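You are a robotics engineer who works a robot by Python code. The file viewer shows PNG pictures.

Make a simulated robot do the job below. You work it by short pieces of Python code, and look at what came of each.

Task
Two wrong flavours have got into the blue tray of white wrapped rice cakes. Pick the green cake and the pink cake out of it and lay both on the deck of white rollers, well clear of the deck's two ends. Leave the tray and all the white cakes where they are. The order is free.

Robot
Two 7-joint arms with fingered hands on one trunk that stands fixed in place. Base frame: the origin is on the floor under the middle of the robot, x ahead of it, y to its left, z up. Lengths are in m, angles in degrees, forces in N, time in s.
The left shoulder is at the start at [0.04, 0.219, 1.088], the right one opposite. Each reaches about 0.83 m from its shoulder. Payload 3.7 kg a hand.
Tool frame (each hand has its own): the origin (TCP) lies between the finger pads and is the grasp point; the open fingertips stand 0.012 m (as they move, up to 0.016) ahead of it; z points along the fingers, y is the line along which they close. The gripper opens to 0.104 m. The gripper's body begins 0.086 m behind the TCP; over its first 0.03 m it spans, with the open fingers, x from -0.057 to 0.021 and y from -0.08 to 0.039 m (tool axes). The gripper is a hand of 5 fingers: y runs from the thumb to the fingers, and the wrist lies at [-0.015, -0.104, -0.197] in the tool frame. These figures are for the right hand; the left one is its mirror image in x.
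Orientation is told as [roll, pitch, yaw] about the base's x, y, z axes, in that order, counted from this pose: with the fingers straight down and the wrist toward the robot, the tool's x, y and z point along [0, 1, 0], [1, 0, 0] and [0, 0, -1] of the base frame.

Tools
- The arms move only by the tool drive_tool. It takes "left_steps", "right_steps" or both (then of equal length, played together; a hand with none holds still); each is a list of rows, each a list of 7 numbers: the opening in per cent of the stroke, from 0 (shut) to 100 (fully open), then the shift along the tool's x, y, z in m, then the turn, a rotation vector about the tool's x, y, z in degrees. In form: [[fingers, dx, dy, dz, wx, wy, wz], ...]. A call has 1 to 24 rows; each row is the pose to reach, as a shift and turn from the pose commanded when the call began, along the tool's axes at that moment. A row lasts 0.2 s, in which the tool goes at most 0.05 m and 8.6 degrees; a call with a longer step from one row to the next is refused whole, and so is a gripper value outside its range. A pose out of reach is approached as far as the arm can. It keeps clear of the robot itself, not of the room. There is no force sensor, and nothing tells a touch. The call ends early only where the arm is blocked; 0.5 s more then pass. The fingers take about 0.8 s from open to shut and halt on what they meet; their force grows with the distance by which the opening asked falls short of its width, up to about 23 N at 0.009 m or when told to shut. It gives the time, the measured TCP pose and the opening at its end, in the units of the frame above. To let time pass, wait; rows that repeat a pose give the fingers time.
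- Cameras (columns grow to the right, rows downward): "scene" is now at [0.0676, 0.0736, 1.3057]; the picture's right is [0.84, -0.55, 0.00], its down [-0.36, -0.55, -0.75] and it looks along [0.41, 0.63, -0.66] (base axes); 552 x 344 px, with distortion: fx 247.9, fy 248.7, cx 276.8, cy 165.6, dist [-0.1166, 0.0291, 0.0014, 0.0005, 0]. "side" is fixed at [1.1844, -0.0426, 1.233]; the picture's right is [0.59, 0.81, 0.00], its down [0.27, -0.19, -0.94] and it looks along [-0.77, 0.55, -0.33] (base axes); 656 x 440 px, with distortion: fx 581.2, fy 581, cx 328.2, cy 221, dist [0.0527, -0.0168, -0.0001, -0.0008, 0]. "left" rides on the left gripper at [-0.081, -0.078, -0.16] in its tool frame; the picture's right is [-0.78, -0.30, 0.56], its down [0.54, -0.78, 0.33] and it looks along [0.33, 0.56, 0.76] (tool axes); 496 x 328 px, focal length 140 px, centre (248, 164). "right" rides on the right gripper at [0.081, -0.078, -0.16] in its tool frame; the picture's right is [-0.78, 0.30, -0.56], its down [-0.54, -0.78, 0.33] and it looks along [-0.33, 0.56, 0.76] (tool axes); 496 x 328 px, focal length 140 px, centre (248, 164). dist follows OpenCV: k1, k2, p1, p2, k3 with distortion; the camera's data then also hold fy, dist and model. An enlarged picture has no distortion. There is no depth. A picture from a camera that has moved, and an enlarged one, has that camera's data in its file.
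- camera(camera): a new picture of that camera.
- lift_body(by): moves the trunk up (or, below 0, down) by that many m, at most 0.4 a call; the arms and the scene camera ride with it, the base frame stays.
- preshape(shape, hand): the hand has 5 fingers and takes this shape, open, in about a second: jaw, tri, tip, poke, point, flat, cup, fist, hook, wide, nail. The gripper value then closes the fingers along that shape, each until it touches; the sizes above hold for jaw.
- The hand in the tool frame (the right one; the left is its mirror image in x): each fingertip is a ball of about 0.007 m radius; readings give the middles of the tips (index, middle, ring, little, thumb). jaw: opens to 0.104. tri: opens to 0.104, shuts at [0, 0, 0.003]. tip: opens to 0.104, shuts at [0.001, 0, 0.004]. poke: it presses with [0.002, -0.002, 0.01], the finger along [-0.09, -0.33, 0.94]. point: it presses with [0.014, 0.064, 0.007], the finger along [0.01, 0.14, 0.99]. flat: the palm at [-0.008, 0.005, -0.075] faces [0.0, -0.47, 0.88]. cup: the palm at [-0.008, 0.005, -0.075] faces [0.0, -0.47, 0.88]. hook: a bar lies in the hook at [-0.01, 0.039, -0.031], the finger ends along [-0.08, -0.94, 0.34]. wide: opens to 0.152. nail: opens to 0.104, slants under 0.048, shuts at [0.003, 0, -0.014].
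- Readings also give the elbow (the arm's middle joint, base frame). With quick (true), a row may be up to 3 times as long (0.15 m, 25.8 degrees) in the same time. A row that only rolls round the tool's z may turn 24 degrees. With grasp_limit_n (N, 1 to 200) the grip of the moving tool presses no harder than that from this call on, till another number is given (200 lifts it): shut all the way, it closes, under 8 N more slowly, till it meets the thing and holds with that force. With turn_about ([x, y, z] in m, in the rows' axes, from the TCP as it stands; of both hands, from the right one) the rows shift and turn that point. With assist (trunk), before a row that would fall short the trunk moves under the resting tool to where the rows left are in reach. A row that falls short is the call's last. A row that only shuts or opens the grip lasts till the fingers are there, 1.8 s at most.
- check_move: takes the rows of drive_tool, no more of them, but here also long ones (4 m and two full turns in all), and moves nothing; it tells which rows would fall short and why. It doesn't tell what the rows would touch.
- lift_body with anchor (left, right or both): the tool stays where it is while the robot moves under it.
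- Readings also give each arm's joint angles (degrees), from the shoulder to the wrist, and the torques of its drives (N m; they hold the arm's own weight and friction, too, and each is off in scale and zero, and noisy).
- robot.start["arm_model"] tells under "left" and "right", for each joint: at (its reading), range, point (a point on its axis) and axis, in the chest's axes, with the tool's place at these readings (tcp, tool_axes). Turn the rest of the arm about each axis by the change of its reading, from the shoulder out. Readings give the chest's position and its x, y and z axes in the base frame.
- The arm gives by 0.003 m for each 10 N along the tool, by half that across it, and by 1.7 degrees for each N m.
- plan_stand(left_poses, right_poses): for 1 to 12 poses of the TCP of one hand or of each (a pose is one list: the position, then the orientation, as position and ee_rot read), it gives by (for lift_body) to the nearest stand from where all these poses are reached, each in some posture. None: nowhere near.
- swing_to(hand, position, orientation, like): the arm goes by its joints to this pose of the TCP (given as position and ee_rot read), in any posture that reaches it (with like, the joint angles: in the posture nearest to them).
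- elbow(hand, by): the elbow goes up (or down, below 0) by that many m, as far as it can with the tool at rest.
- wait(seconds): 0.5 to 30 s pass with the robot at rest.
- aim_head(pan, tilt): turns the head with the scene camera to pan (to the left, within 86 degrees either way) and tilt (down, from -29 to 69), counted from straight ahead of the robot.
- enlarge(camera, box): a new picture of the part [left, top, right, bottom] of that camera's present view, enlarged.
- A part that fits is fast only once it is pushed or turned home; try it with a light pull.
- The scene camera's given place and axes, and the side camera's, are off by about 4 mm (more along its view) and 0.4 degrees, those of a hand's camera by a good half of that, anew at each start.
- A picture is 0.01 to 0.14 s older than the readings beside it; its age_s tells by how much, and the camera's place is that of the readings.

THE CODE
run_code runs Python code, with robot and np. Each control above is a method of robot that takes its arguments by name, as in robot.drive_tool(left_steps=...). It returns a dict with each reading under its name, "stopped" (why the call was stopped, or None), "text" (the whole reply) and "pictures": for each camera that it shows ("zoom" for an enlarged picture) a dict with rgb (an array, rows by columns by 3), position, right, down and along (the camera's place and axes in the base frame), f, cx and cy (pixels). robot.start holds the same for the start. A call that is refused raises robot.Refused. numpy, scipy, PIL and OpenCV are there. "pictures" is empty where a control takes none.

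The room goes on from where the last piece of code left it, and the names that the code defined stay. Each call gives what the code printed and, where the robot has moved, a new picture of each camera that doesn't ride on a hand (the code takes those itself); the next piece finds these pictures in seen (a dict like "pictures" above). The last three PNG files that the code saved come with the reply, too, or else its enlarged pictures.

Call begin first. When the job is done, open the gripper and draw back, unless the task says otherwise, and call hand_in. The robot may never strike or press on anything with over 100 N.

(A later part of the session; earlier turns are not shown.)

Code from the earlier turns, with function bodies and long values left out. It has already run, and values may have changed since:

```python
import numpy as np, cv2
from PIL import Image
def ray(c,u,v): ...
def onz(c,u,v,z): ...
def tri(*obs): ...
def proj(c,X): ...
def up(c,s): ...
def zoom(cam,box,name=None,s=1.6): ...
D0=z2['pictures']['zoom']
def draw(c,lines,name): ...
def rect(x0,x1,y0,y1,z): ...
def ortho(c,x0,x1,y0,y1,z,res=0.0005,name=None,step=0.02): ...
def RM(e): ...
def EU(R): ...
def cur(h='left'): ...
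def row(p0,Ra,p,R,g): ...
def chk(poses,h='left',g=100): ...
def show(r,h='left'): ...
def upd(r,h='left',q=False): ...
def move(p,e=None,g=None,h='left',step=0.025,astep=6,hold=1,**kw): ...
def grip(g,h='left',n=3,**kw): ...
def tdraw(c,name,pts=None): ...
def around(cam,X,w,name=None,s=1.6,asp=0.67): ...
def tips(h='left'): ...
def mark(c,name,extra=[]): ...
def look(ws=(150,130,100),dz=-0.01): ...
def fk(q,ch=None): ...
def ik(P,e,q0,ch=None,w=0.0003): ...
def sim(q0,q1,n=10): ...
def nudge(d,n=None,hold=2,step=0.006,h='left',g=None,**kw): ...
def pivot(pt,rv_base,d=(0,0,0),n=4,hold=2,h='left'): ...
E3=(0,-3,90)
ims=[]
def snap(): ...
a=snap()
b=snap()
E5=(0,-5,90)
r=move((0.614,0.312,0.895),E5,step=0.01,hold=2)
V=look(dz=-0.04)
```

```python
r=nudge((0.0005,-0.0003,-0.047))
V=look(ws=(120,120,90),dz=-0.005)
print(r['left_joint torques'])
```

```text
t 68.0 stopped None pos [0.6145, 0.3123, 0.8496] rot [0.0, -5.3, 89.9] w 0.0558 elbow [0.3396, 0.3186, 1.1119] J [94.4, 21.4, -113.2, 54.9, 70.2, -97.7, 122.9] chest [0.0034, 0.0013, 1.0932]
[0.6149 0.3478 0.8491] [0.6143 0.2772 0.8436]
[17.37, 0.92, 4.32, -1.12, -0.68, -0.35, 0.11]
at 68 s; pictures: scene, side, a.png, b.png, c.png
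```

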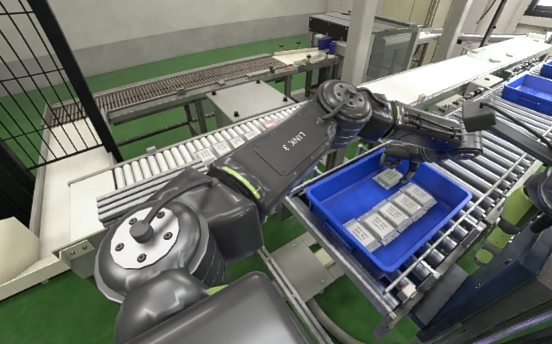

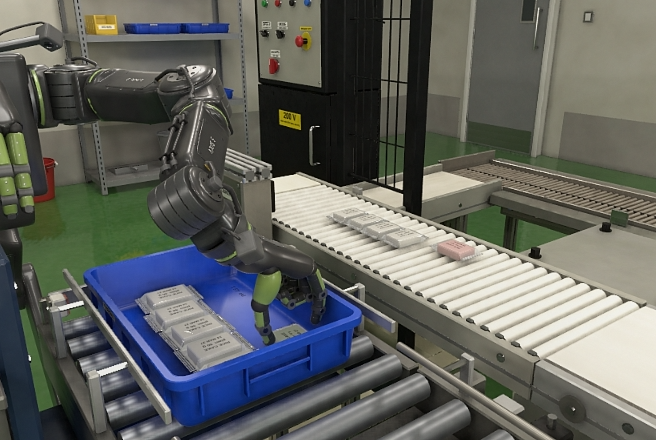

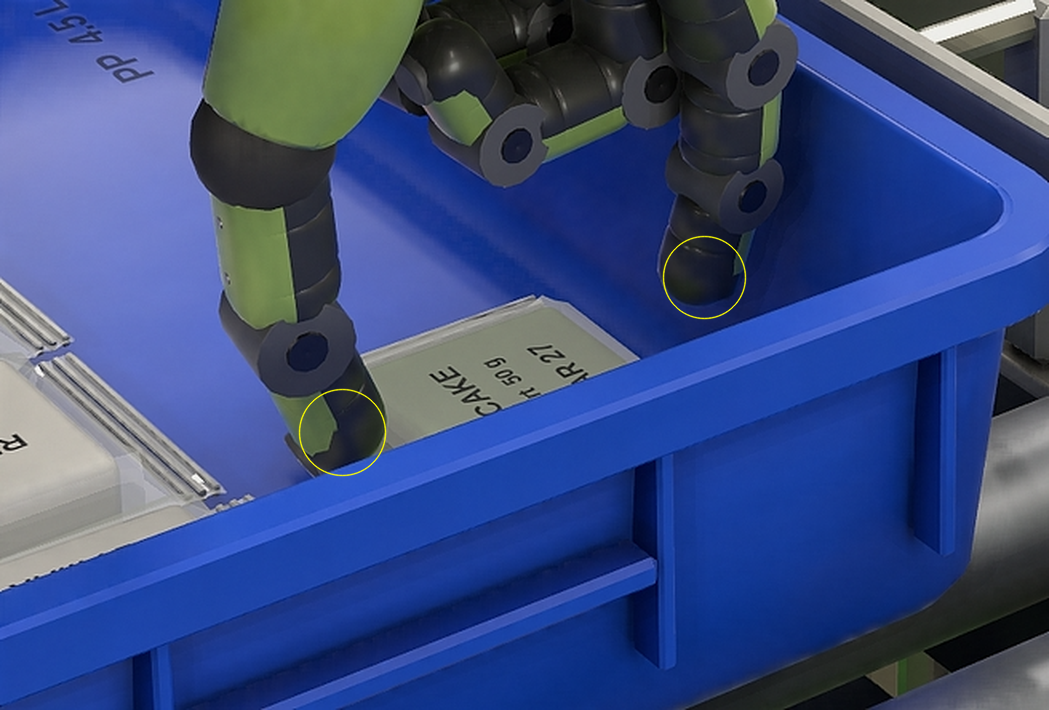

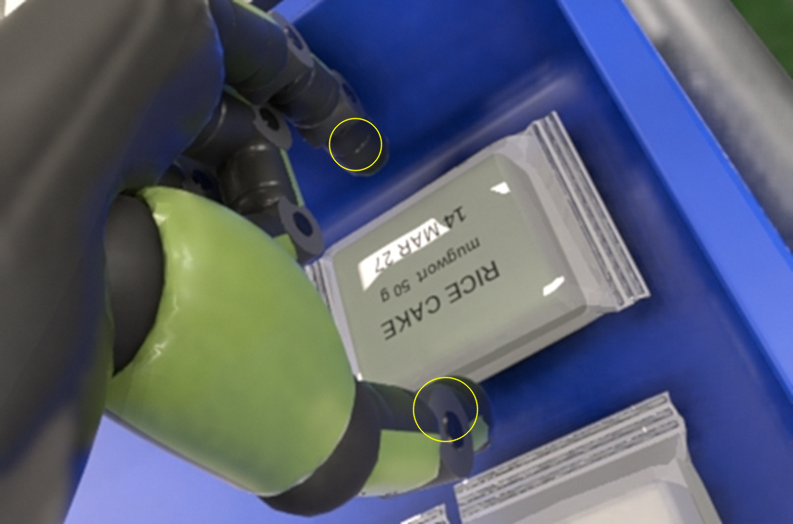

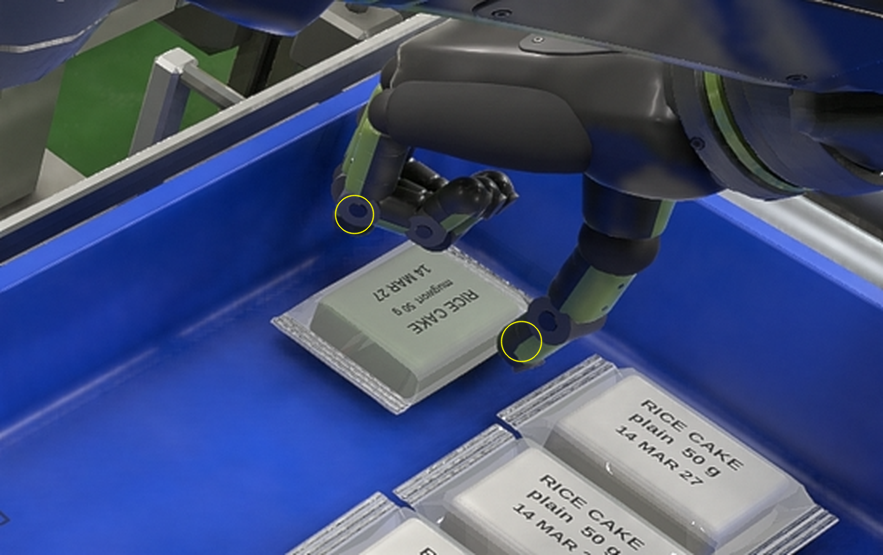

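```python
r=nudge((0,0,-0.018),step=0.004)
print(r['left_joint torques'])
r=pivot(tips()[4],(-2.2,0,0),(0,0,0.8235-tips()[4][2]))
print(r['left_joint torques'],r['left_fingertips'])
V=look(ws=(120,110,80),dz=0.005)
```

```text
t 69.5 stopped None pos [0.615, 0.3119, 0.8306] rot [0.0, -5.3, 89.8] w 0.0558 elbow [0.3413, 0.3163, 1.097] J [92.3, 21.0, -113.1, 54.0, 69.4, -96.4, 123.5] chest [0.0034, 0.0013, 1.0932]
[18.08, 1.07, 4.34, -1.19, -0.62, -0.47, 0.1]
t 70.8 stopped None pos [0.6148, 0.3129, 0.8291] rot [-0.4, -2.8, 89.8] w 0.0559 elbow [0.3386, 0.3182, 1.0999] J [94.0, 21.9, -115.2, 54.9, 72.9, -94.3, 123.6] chest [0.0026, 0.0009, 1.0876]
[17.32, 0.0, 4.27, -1.69, -0.7, -0.42, 0.1] [[-0.0003, 0.0353, 0.0038], [0.0093, -0.0033, -0.0475], [0.0251, -0.0073, -0.0547], [0.0362, -0.0085, -0.0615], [0.0001, -0.0355, 0.0027]]
[0.6153 0.3483 0.827 ] [0.6146 0.2776 0.8247]
at 71 s; pictures: scene, side, a.png, b.png, c.png
```

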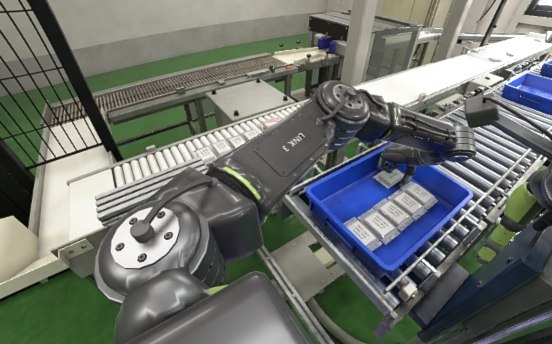

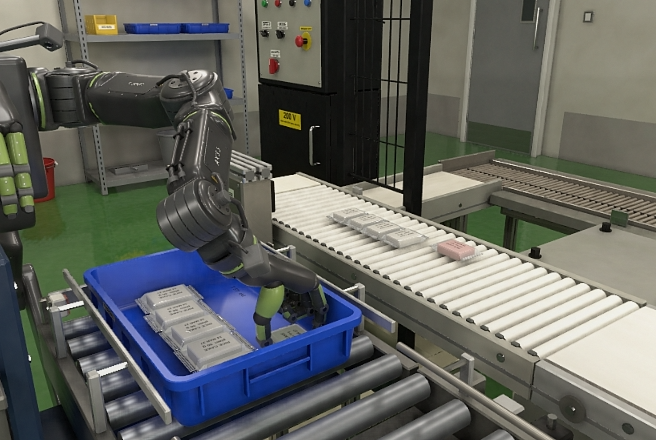

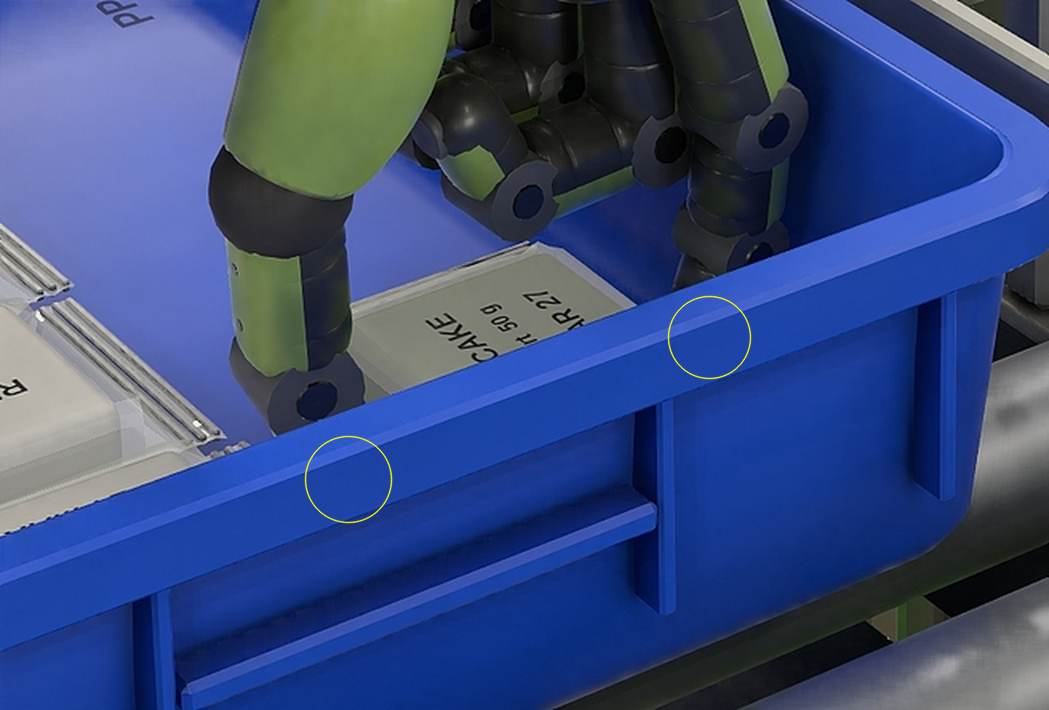

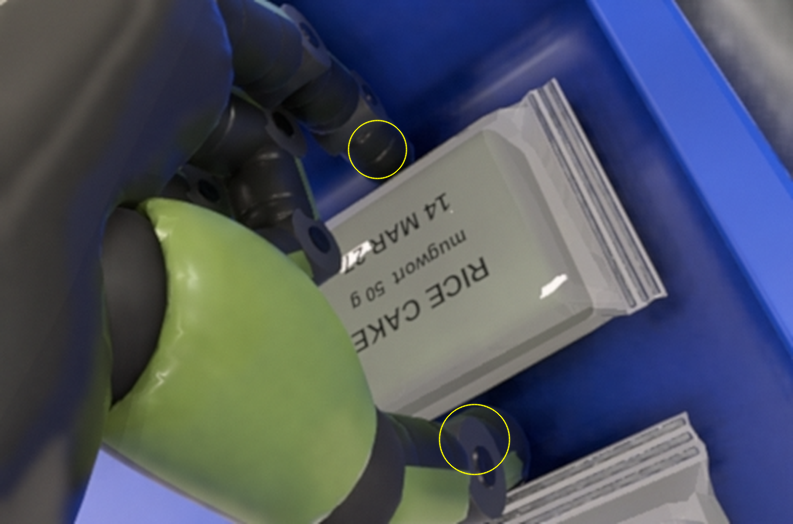

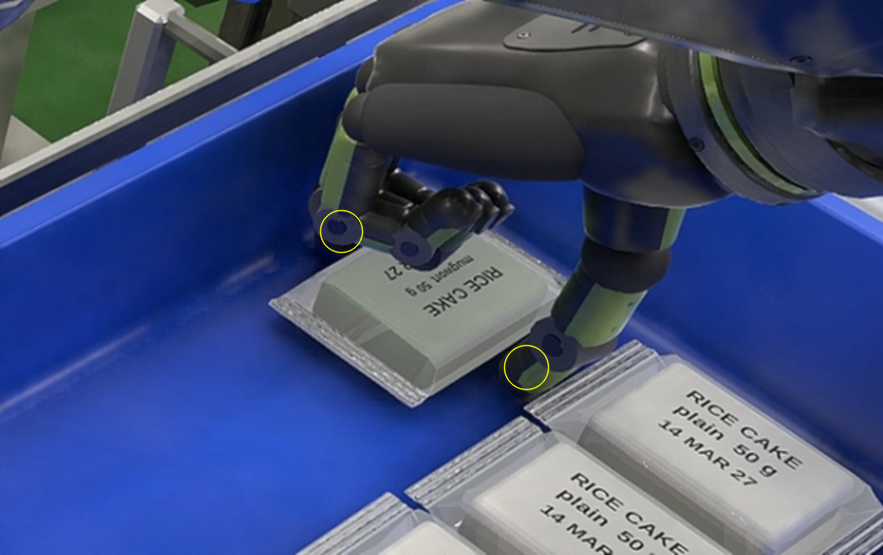

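```python
r=nudge((0,0,-0.001),hold=1)
r=grip(0,n=2,grasp_limit_n=7)
print(r['left_fingertips']);zg=cur()[0][2]
if 0.043<r['left_gripper_width']<0.052:
    r=nudge((-0.002,0,0.02),step=0.004)
    print(r['left_fingertips'])
V=look(ws=(120,110,80),dz=-0.002)
```

```text
t 71.3 stopped None pos [0.6138, 0.313, 0.8284] rot [-0.4, -3.0, 89.9] w 0.0556 elbow [0.3421, 0.3231, 1.1014] J [93.9, 21.8, -115.1, 54.8, 72.8, -94.3, 123.7] chest [0.0022, 0.0008, 1.0877]
t 72.6 stopped None pos [0.6135, 0.3116, 0.827] rot [-0.3, -2.8, 89.8] w 0.049 elbow [0.3421, 0.3231, 1.1014] J [93.9, 21.8, -115.0, 54.8, 72.9, -94.2, 123.6] chest [0.0022, 0.0006, 1.0877]
[[0.0, 0.0314, 0.0036], [0.0093, -0.0044, -0.0546], [0.0247, -0.007, -0.0605], [0.0357, -0.0069, -0.0683], [-0.0001, -0.034, 0.0035]]
t 74.4 stopped None pos [0.6128, 0.3125, 0.8464] rot [-0.2, -2.7, 89.8] w 0.0483 elbow [0.3368, 0.324, 1.1121] J [95.9, 22.8, -114.2, 56.6, 73.1, -96.2, 123.0] chest [0.0026, 0.0009, 1.0877]
[[0.0, 0.0314, 0.0036], [0.0091, -0.0019, -0.0594], [0.0246, -0.005, -0.0647], [0.0372, -0.0051, -0.0704], [0.0, -0.0328, 0.0036]]
[0.6129 0.344  0.8443] [0.6127 0.2799 0.8413]
at 74 s; pictures: scene, side, a.png, b.png, c.png
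```

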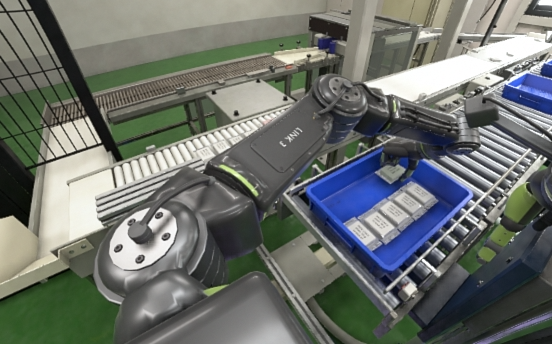

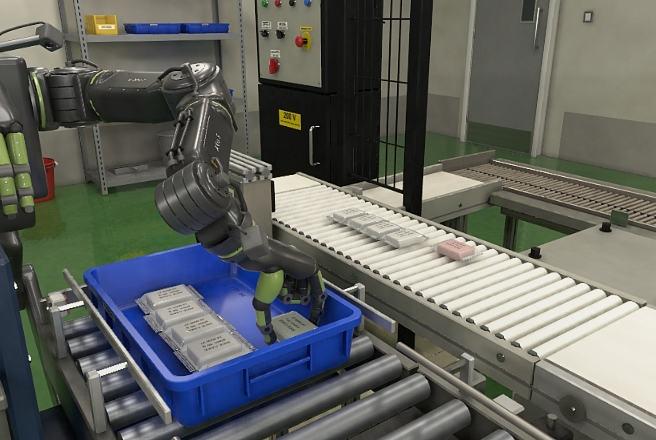

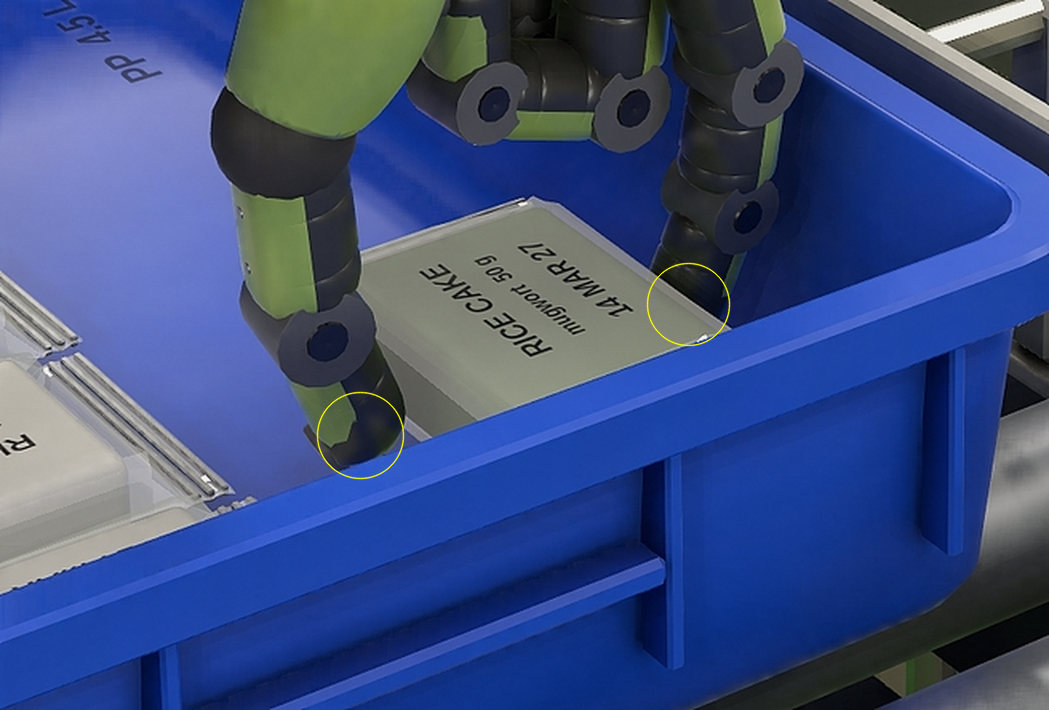

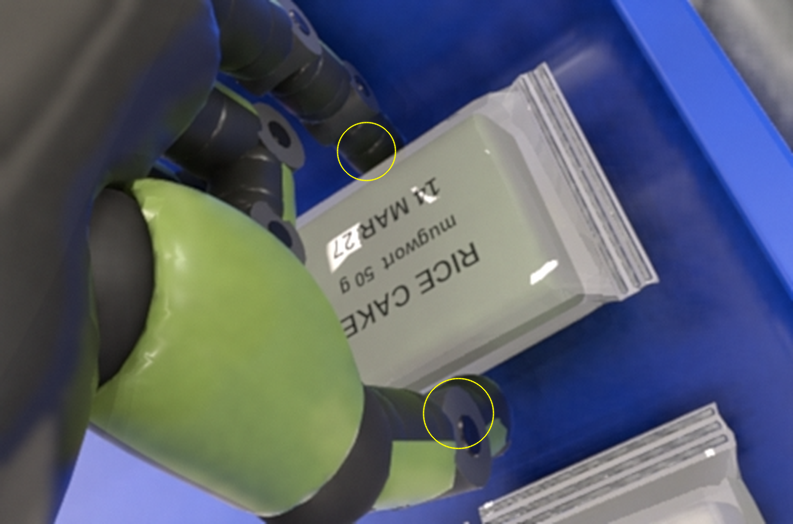

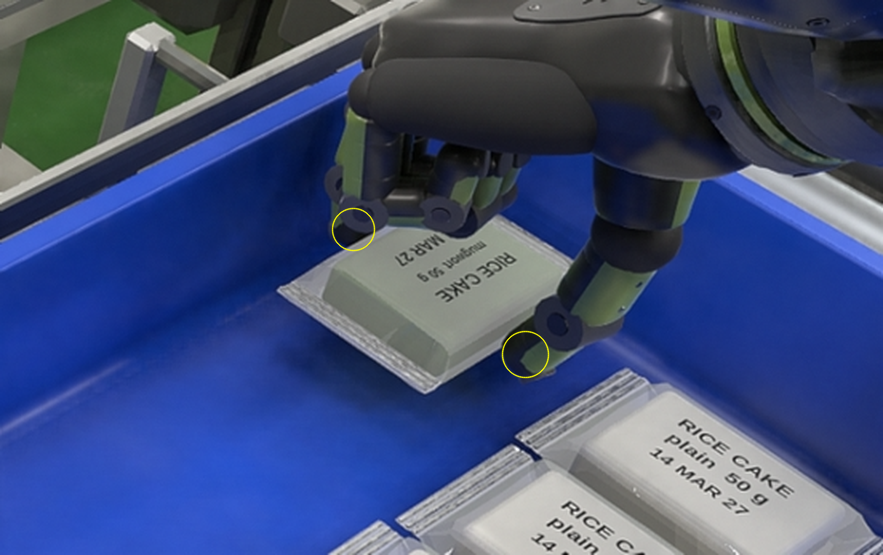

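```python
r=nudge((-0.008,-0.004,0.10),step=0.01,hold=1)
r=move((0.493,0.662,0.945),E3,step=0.02,hold=1)
r=move((0.492,0.662,0.86),E3,step=0.012,hold=2)
r=nudge(np.array((0.492,0.662,0.823))-cur()[0],step=0.006)
print(r['left_joint torques'],r['left_fingertips'])
V=look(ws=(130,150,100),dz=-0.002)
```

```text
t 77.0 stopped None pos [0.604, 0.3073, 0.947] rot [-0.2, -2.7, 89.8] w 0.0483 elbow [0.329, 0.3322, 1.1605] J [105.6, 24.4, -111.4, 60.2, 75.3, -105.1, 119.0] chest [0.0021, 0.0012, 1.0886]
t 81.3 stopped None pos [0.4944, 0.6646, 0.9458] rot [-0.2, -3.2, 89.9] w 0.0481 elbow [0.1874, 0.4962, 1.1435] J [112.6, 63.8, -118.2, 60.3, 62.1, -84.6, 86.7] chest [0.0013, 0.0019, 1.0931]
t 83.3 stopped None pos [0.4897, 0.6602, 0.8592] rot [0.2, -2.6, 90.1] w 0.0481 elbow [0.1926, 0.496, 1.1204] J [104.8, 64.2, -122.5, 62.5, 63.7, -76.2, 94.9] chest [0.0027, 0.0027, 1.0897]
t 85.2 stopped None pos [0.4927, 0.6613, 0.8239] rot [0.2, -2.6, 90.1] w 0.0482 elbow [0.2001, 0.493, 1.1049] J [99.1, 62.6, -121.9, 59.6, 64.2, -72.0, 96.8] chest [0.0027, 0.0026, 1.0897]
[12.77, -0.91, 5.02, -1.38, -0.8, -0.11, 0.11] [[0.0, 0.0314, 0.0036], [0.0091, -0.0019, -0.0594], [0.0246, -0.0043, -0.0656], [0.0372, -0.0051, -0.0704], [-0.0017, -0.0331, 0.0034]]
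[0.4926 0.6928 0.8217] [0.4944 0.6284 0.819 ]
at 85 s; pictures: scene, side, a.png, b.png, c.png
```

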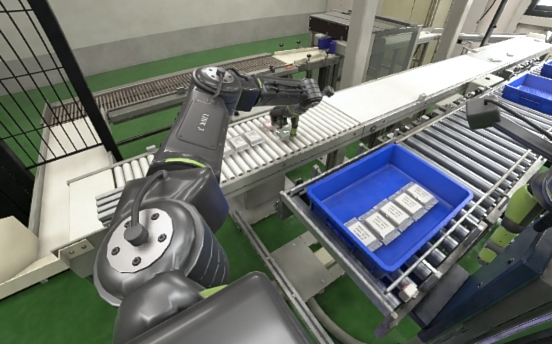

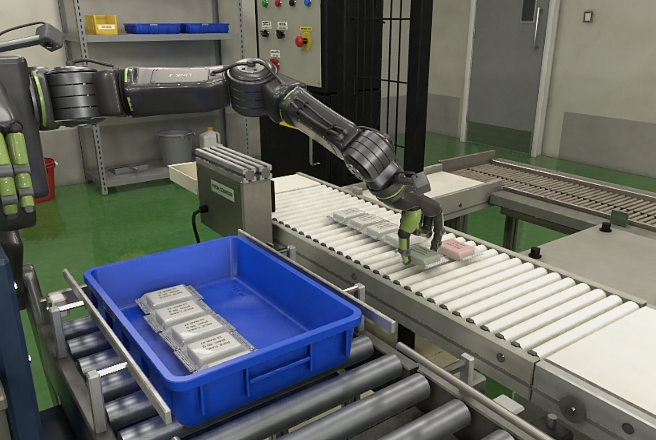

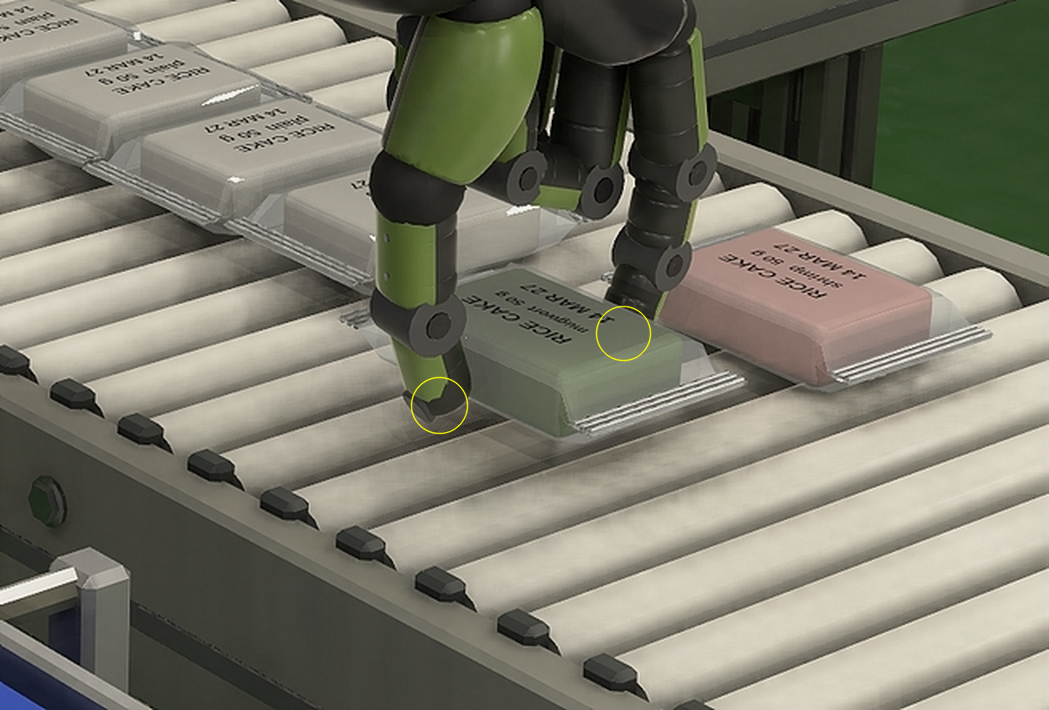

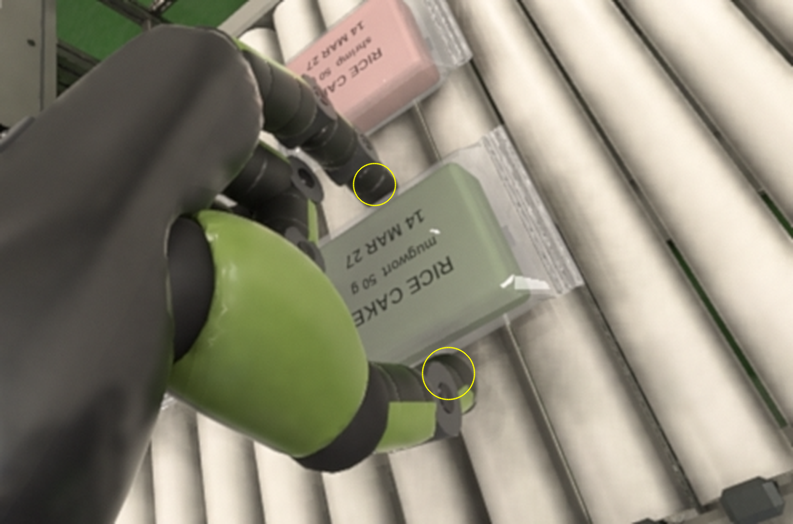

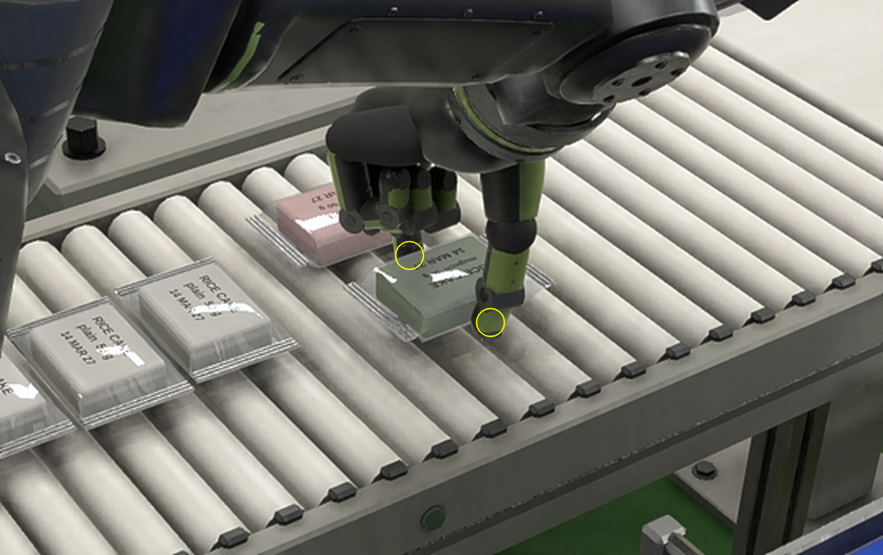

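```python
def snap(): return zoom('side',[385,222,475,282],None,1.0)['rgb']
ims=[snap()]
for dz in (-0.004,-0.003,-0.0025):
    r=nudge((0,0,dz),n=2,hold=2)
    print(r['left_joint torques'],r['left_fingertips'][0],r['left_fingertips'][4])
    ims.append(snap())
Image.fromarray(np.vstack([np.hstack(ims[:2]),np.hstack(ims[2:])])).save('a.png')
```

```text
t 86.2 stopped None pos [0.4923, 0.6632, 0.8201] rot [0.2, -2.6, 90.1] w 0.0482 elbow [0.2034, 0.4929, 1.1044] J [98.3, 62.4, -121.8, 59.1, 64.3, -71.3, 96.9] chest [0.0027, 0.0026, 1.0897]
[12.8, -0.88, 4.97, -1.52, -0.75, -0.1, 0.09] [0.0, 0.0314, 0.0036] [-0.0017, -0.0331, 0.0034]
t 87.1 stopped None pos [0.4927, 0.6619, 0.8183] rot [0.2, -2.6, 90.1] w 0.0481 elbow [0.2013, 0.494, 1.1018] J [97.9, 62.5, -121.8, 59.1, 64.3, -71.1, 97.2] chest [0.0027, 0.0026, 1.0897]
[12.14, -1.68, 5.03, -1.82, -0.74, -0.09, 0.07] [0.0, 0.0314, 0.0036] [-0.0001, -0.0327, 0.0035]
t 88.1 stopped None pos [0.4918, 0.663, 0.815] rot [0.2, -2.7, 90.1] w 0.0482 elbow [0.201, 0.4893, 1.1015] J [97.4, 62.2, -121.8, 58.8, 64.3, -70.8, 97.4] chest [0.0026, 0.0026, 1.0897]
[12.47, -0.89, 4.79, -1.66, -0.68, -0.06, 0.07] [0.0, 0.0314, 0.0036] [-0.0001, -0.0327, 0.0035]
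at 88 s; pictures: scene, side, a.png
```

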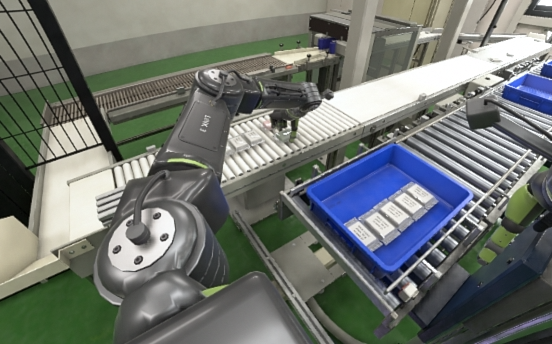

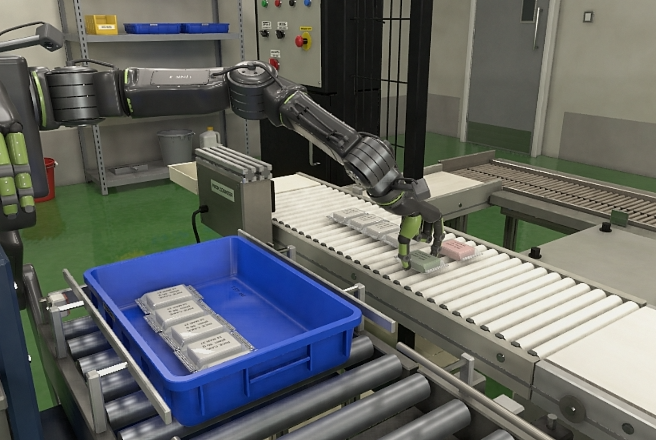

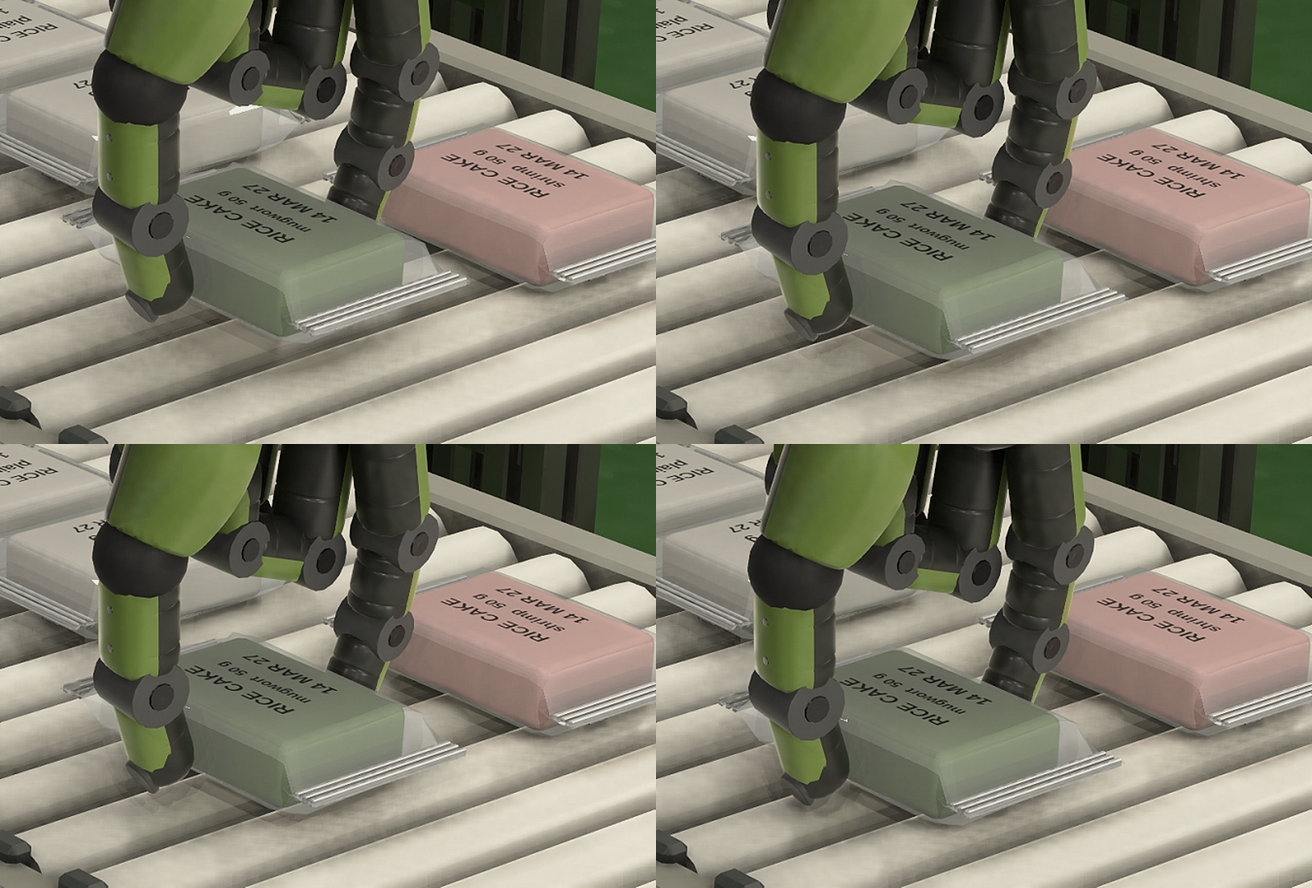

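```python
r=nudge((0,0,-0.002),n=2,hold=2);print(r['left_joint torques'])
a=snap()
r=grip(60,n=3)
b=snap()
r=nudge((0,0,0.03),step=0.005,hold=0)
r=nudge((0,0,0.11),step=0.02,hold=1)
c=snap()
Image.fromarray(np.vstack([np.hstack([a,b]),np.hstack([c,c*0])])).save('a.png')
```

```text
t 89.2 stopped None pos [0.4916, 0.6632, 0.8146] rot [0.1, -2.6, 90.2] w 0.0479 elbow [0.2029, 0.4929, 1.101] J [97.3, 62.2, -121.6, 58.6, 64.4, -70.6, 97.4] chest [0.0023, 0.0022, 1.0897]
[10.49, -1.26, 4.16, -1.27, -0.27, -0.05, 0.0]
t 90.9 stopped None pos [0.493, 0.6635, 0.8129] rot [0.3, -2.6, 90.0] w 0.0653 elbow [0.2029, 0.4929, 1.101] J [97.2, 62.1, -121.6, 58.4, 64.6, -70.6, 97.1] chest [0.0023, 0.0022, 1.0897]
t 92.5 stopped None pos [0.4923, 0.6619, 0.8428] rot [0.1, -2.8, 90.1] w 0.0635 elbow [0.1957, 0.493, 1.1088] J [100.9, 63.4, -120.3, 60.4, 63.3, -74.4, 95.2] chest [0.0025, 0.0025, 1.0897]
t 94.0 stopped None pos [0.4943, 0.6639, 0.9512] rot [0.1, -2.7, 90.1] w 0.0635 elbow [0.1878, 0.497, 1.1468] J [111.5, 64.1, -115.2, 60.1, 61.1, -86.0, 85.6] chest [0.0021, 0.0025, 1.0953]
at 94 s; pictures: scene, side, a.png
```

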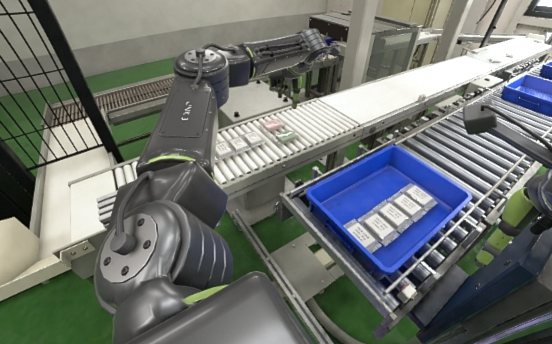

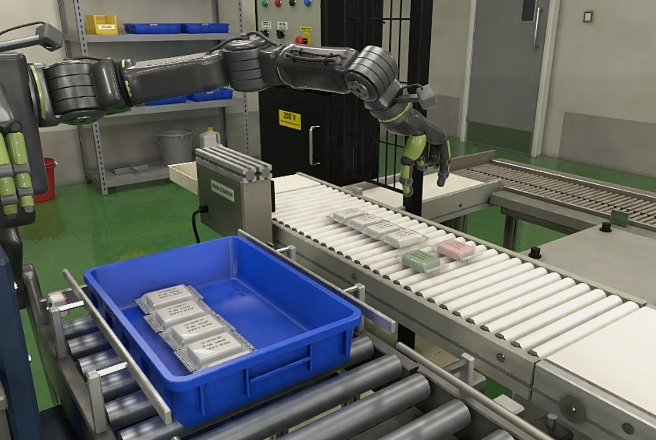

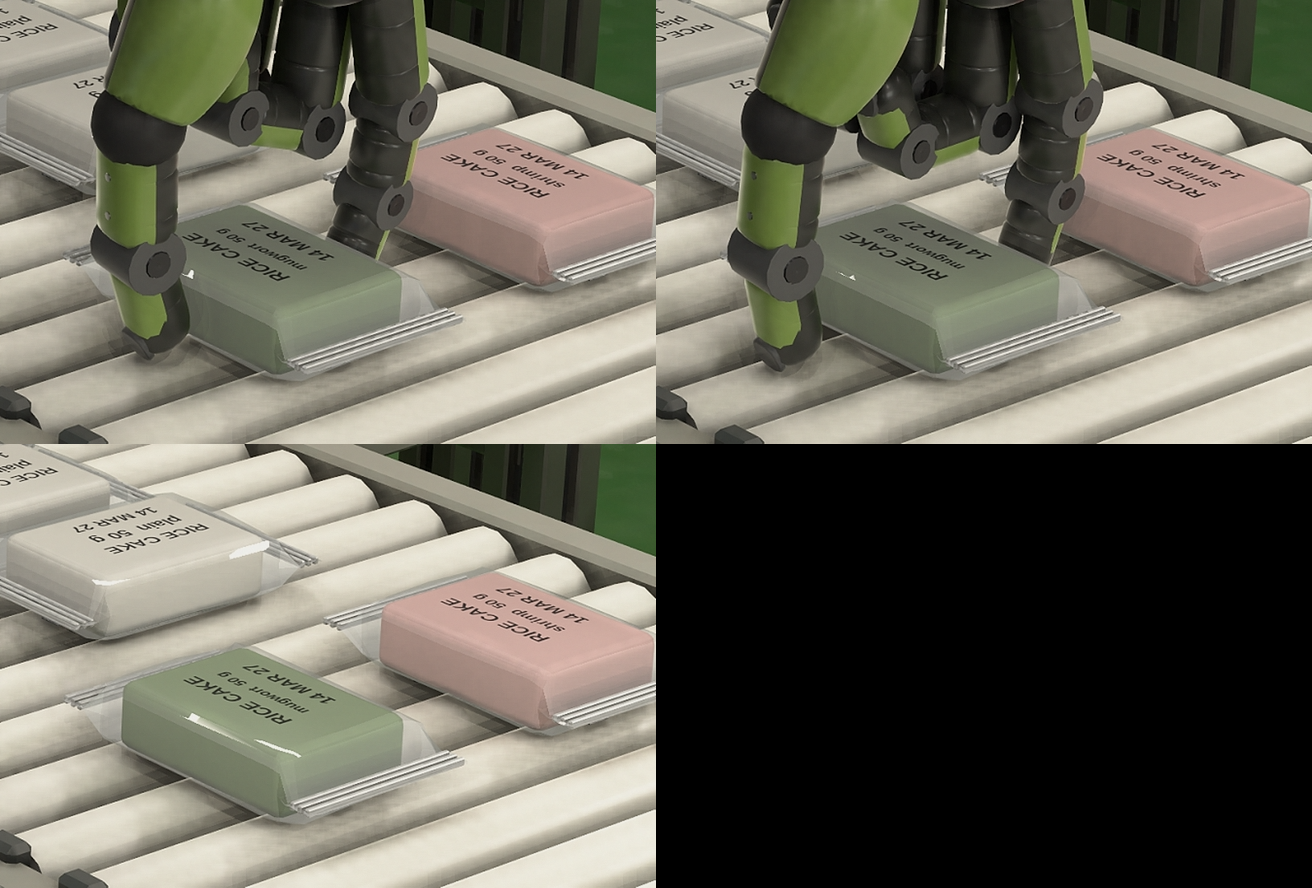

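```python
r=move((0.42,0.45,1.08),(0,0,50),g=100,hold=1)
r=upd(robot.wait(seconds=4))
N0=robot.enlarge(camera='side',box=[80,220,380,430])['pictures']['zoom']
Image.fromarray(np.hstack([D0['rgb'],N0['rgb']])).save('a.png')
N2=zoom('side',[230,150,656,436],None,1.7)
N3=zoom('scene',[130,90,370,220],None,2)
Image.fromarray(np.vstack([ortho(N3,-0.1,0.9,0.5,0.9,0.812,res=0.001,step=0.05),ortho(N2,-0.1,0.9,0.5,0.9,0.812,res=0.001,step=0.05)])).save('b.png')
Image.fromarray(cv2.addWeighted(robot.start['pictures']['side']['rgb'],0.5,robot.camera(camera='side')['pictures']['side']['rgb'],0.5,0)).resize((1312,880),Image.LANCZOS).save('c.png')
```

```text
t 96.6 stopped None pos [0.4203, 0.4477, 1.0804] rot [0.5, -0.3, 50.1] w 0.0959 elbow [0.118, 0.521, 1.1583] J [132.6, 75.0, -102.9, 109.6, 71.1, -106.8, 73.6] chest [0.001, 0.0012, 1.0941]
t 100.7 stopped None pos [0.4201, 0.448, 1.0796] rot [0.5, -0.2, 50.1] w 0.0959 elbow [0.118, 0.521, 1.1583] J [132.5, 75.1, -103.0, 109.5, 71.1, -106.8, 73.6] chest [0.0011, 0.0016, 1.0941]
at 102 s; pictures: scene, side, a.png, b.png, c.png
```

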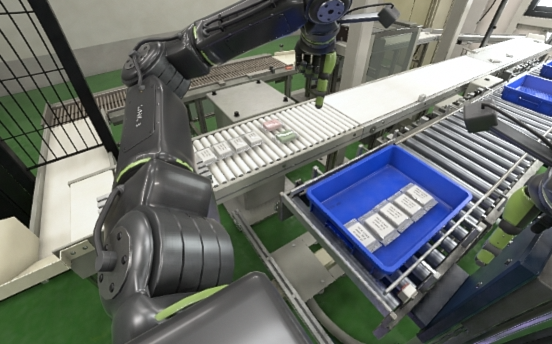

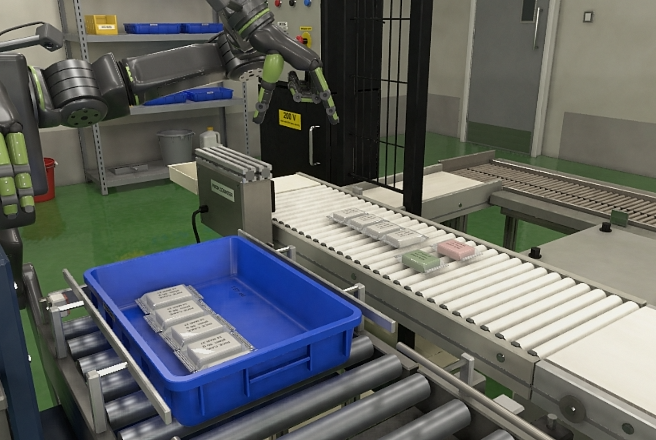

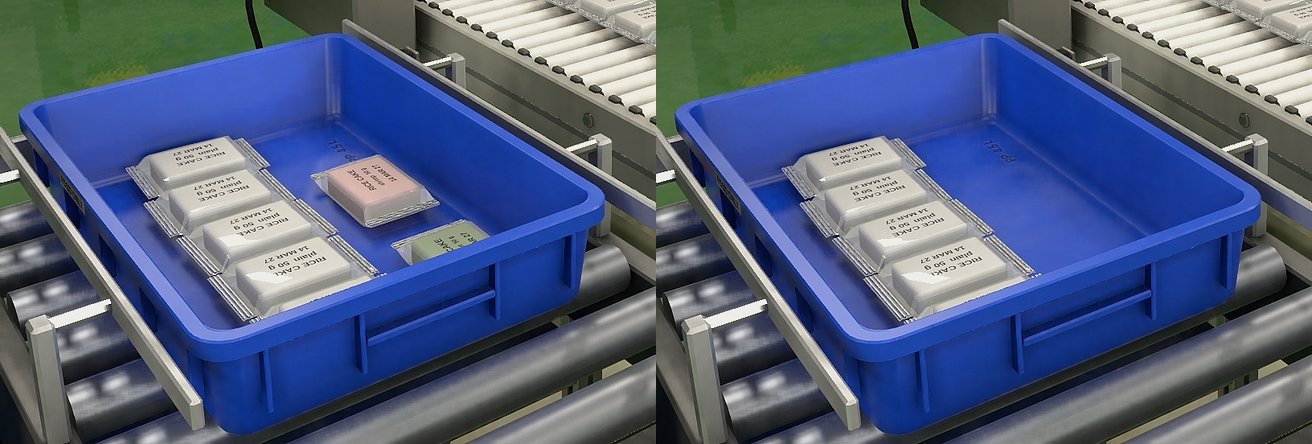

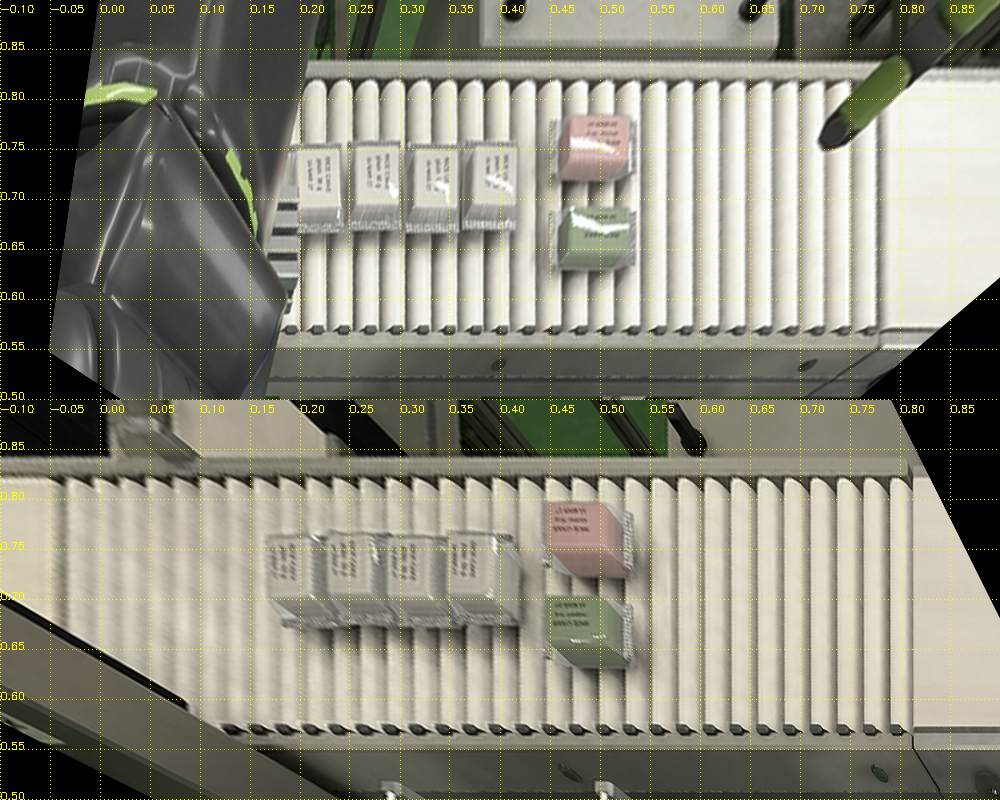

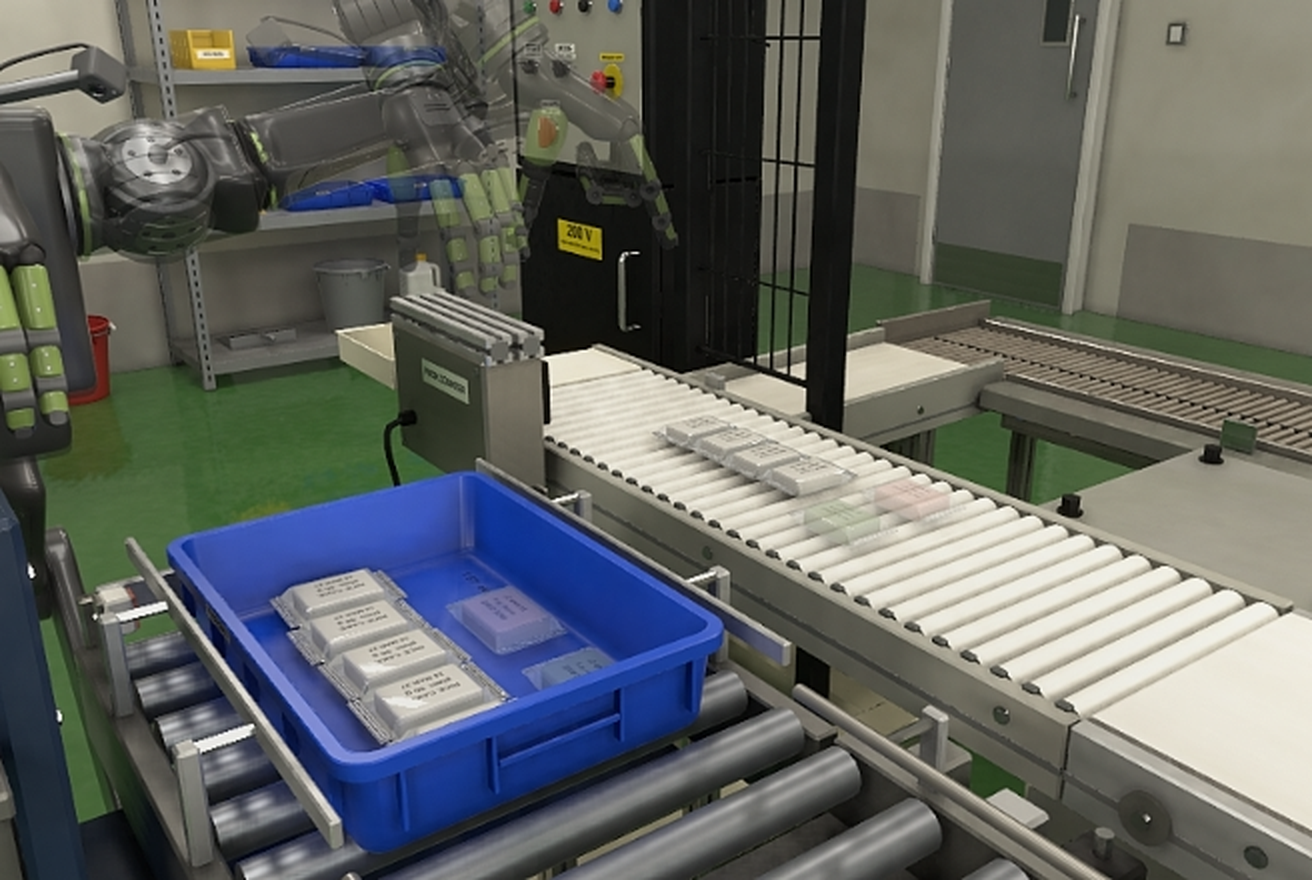

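Request:
hand_in()

```text
Handed in.
```

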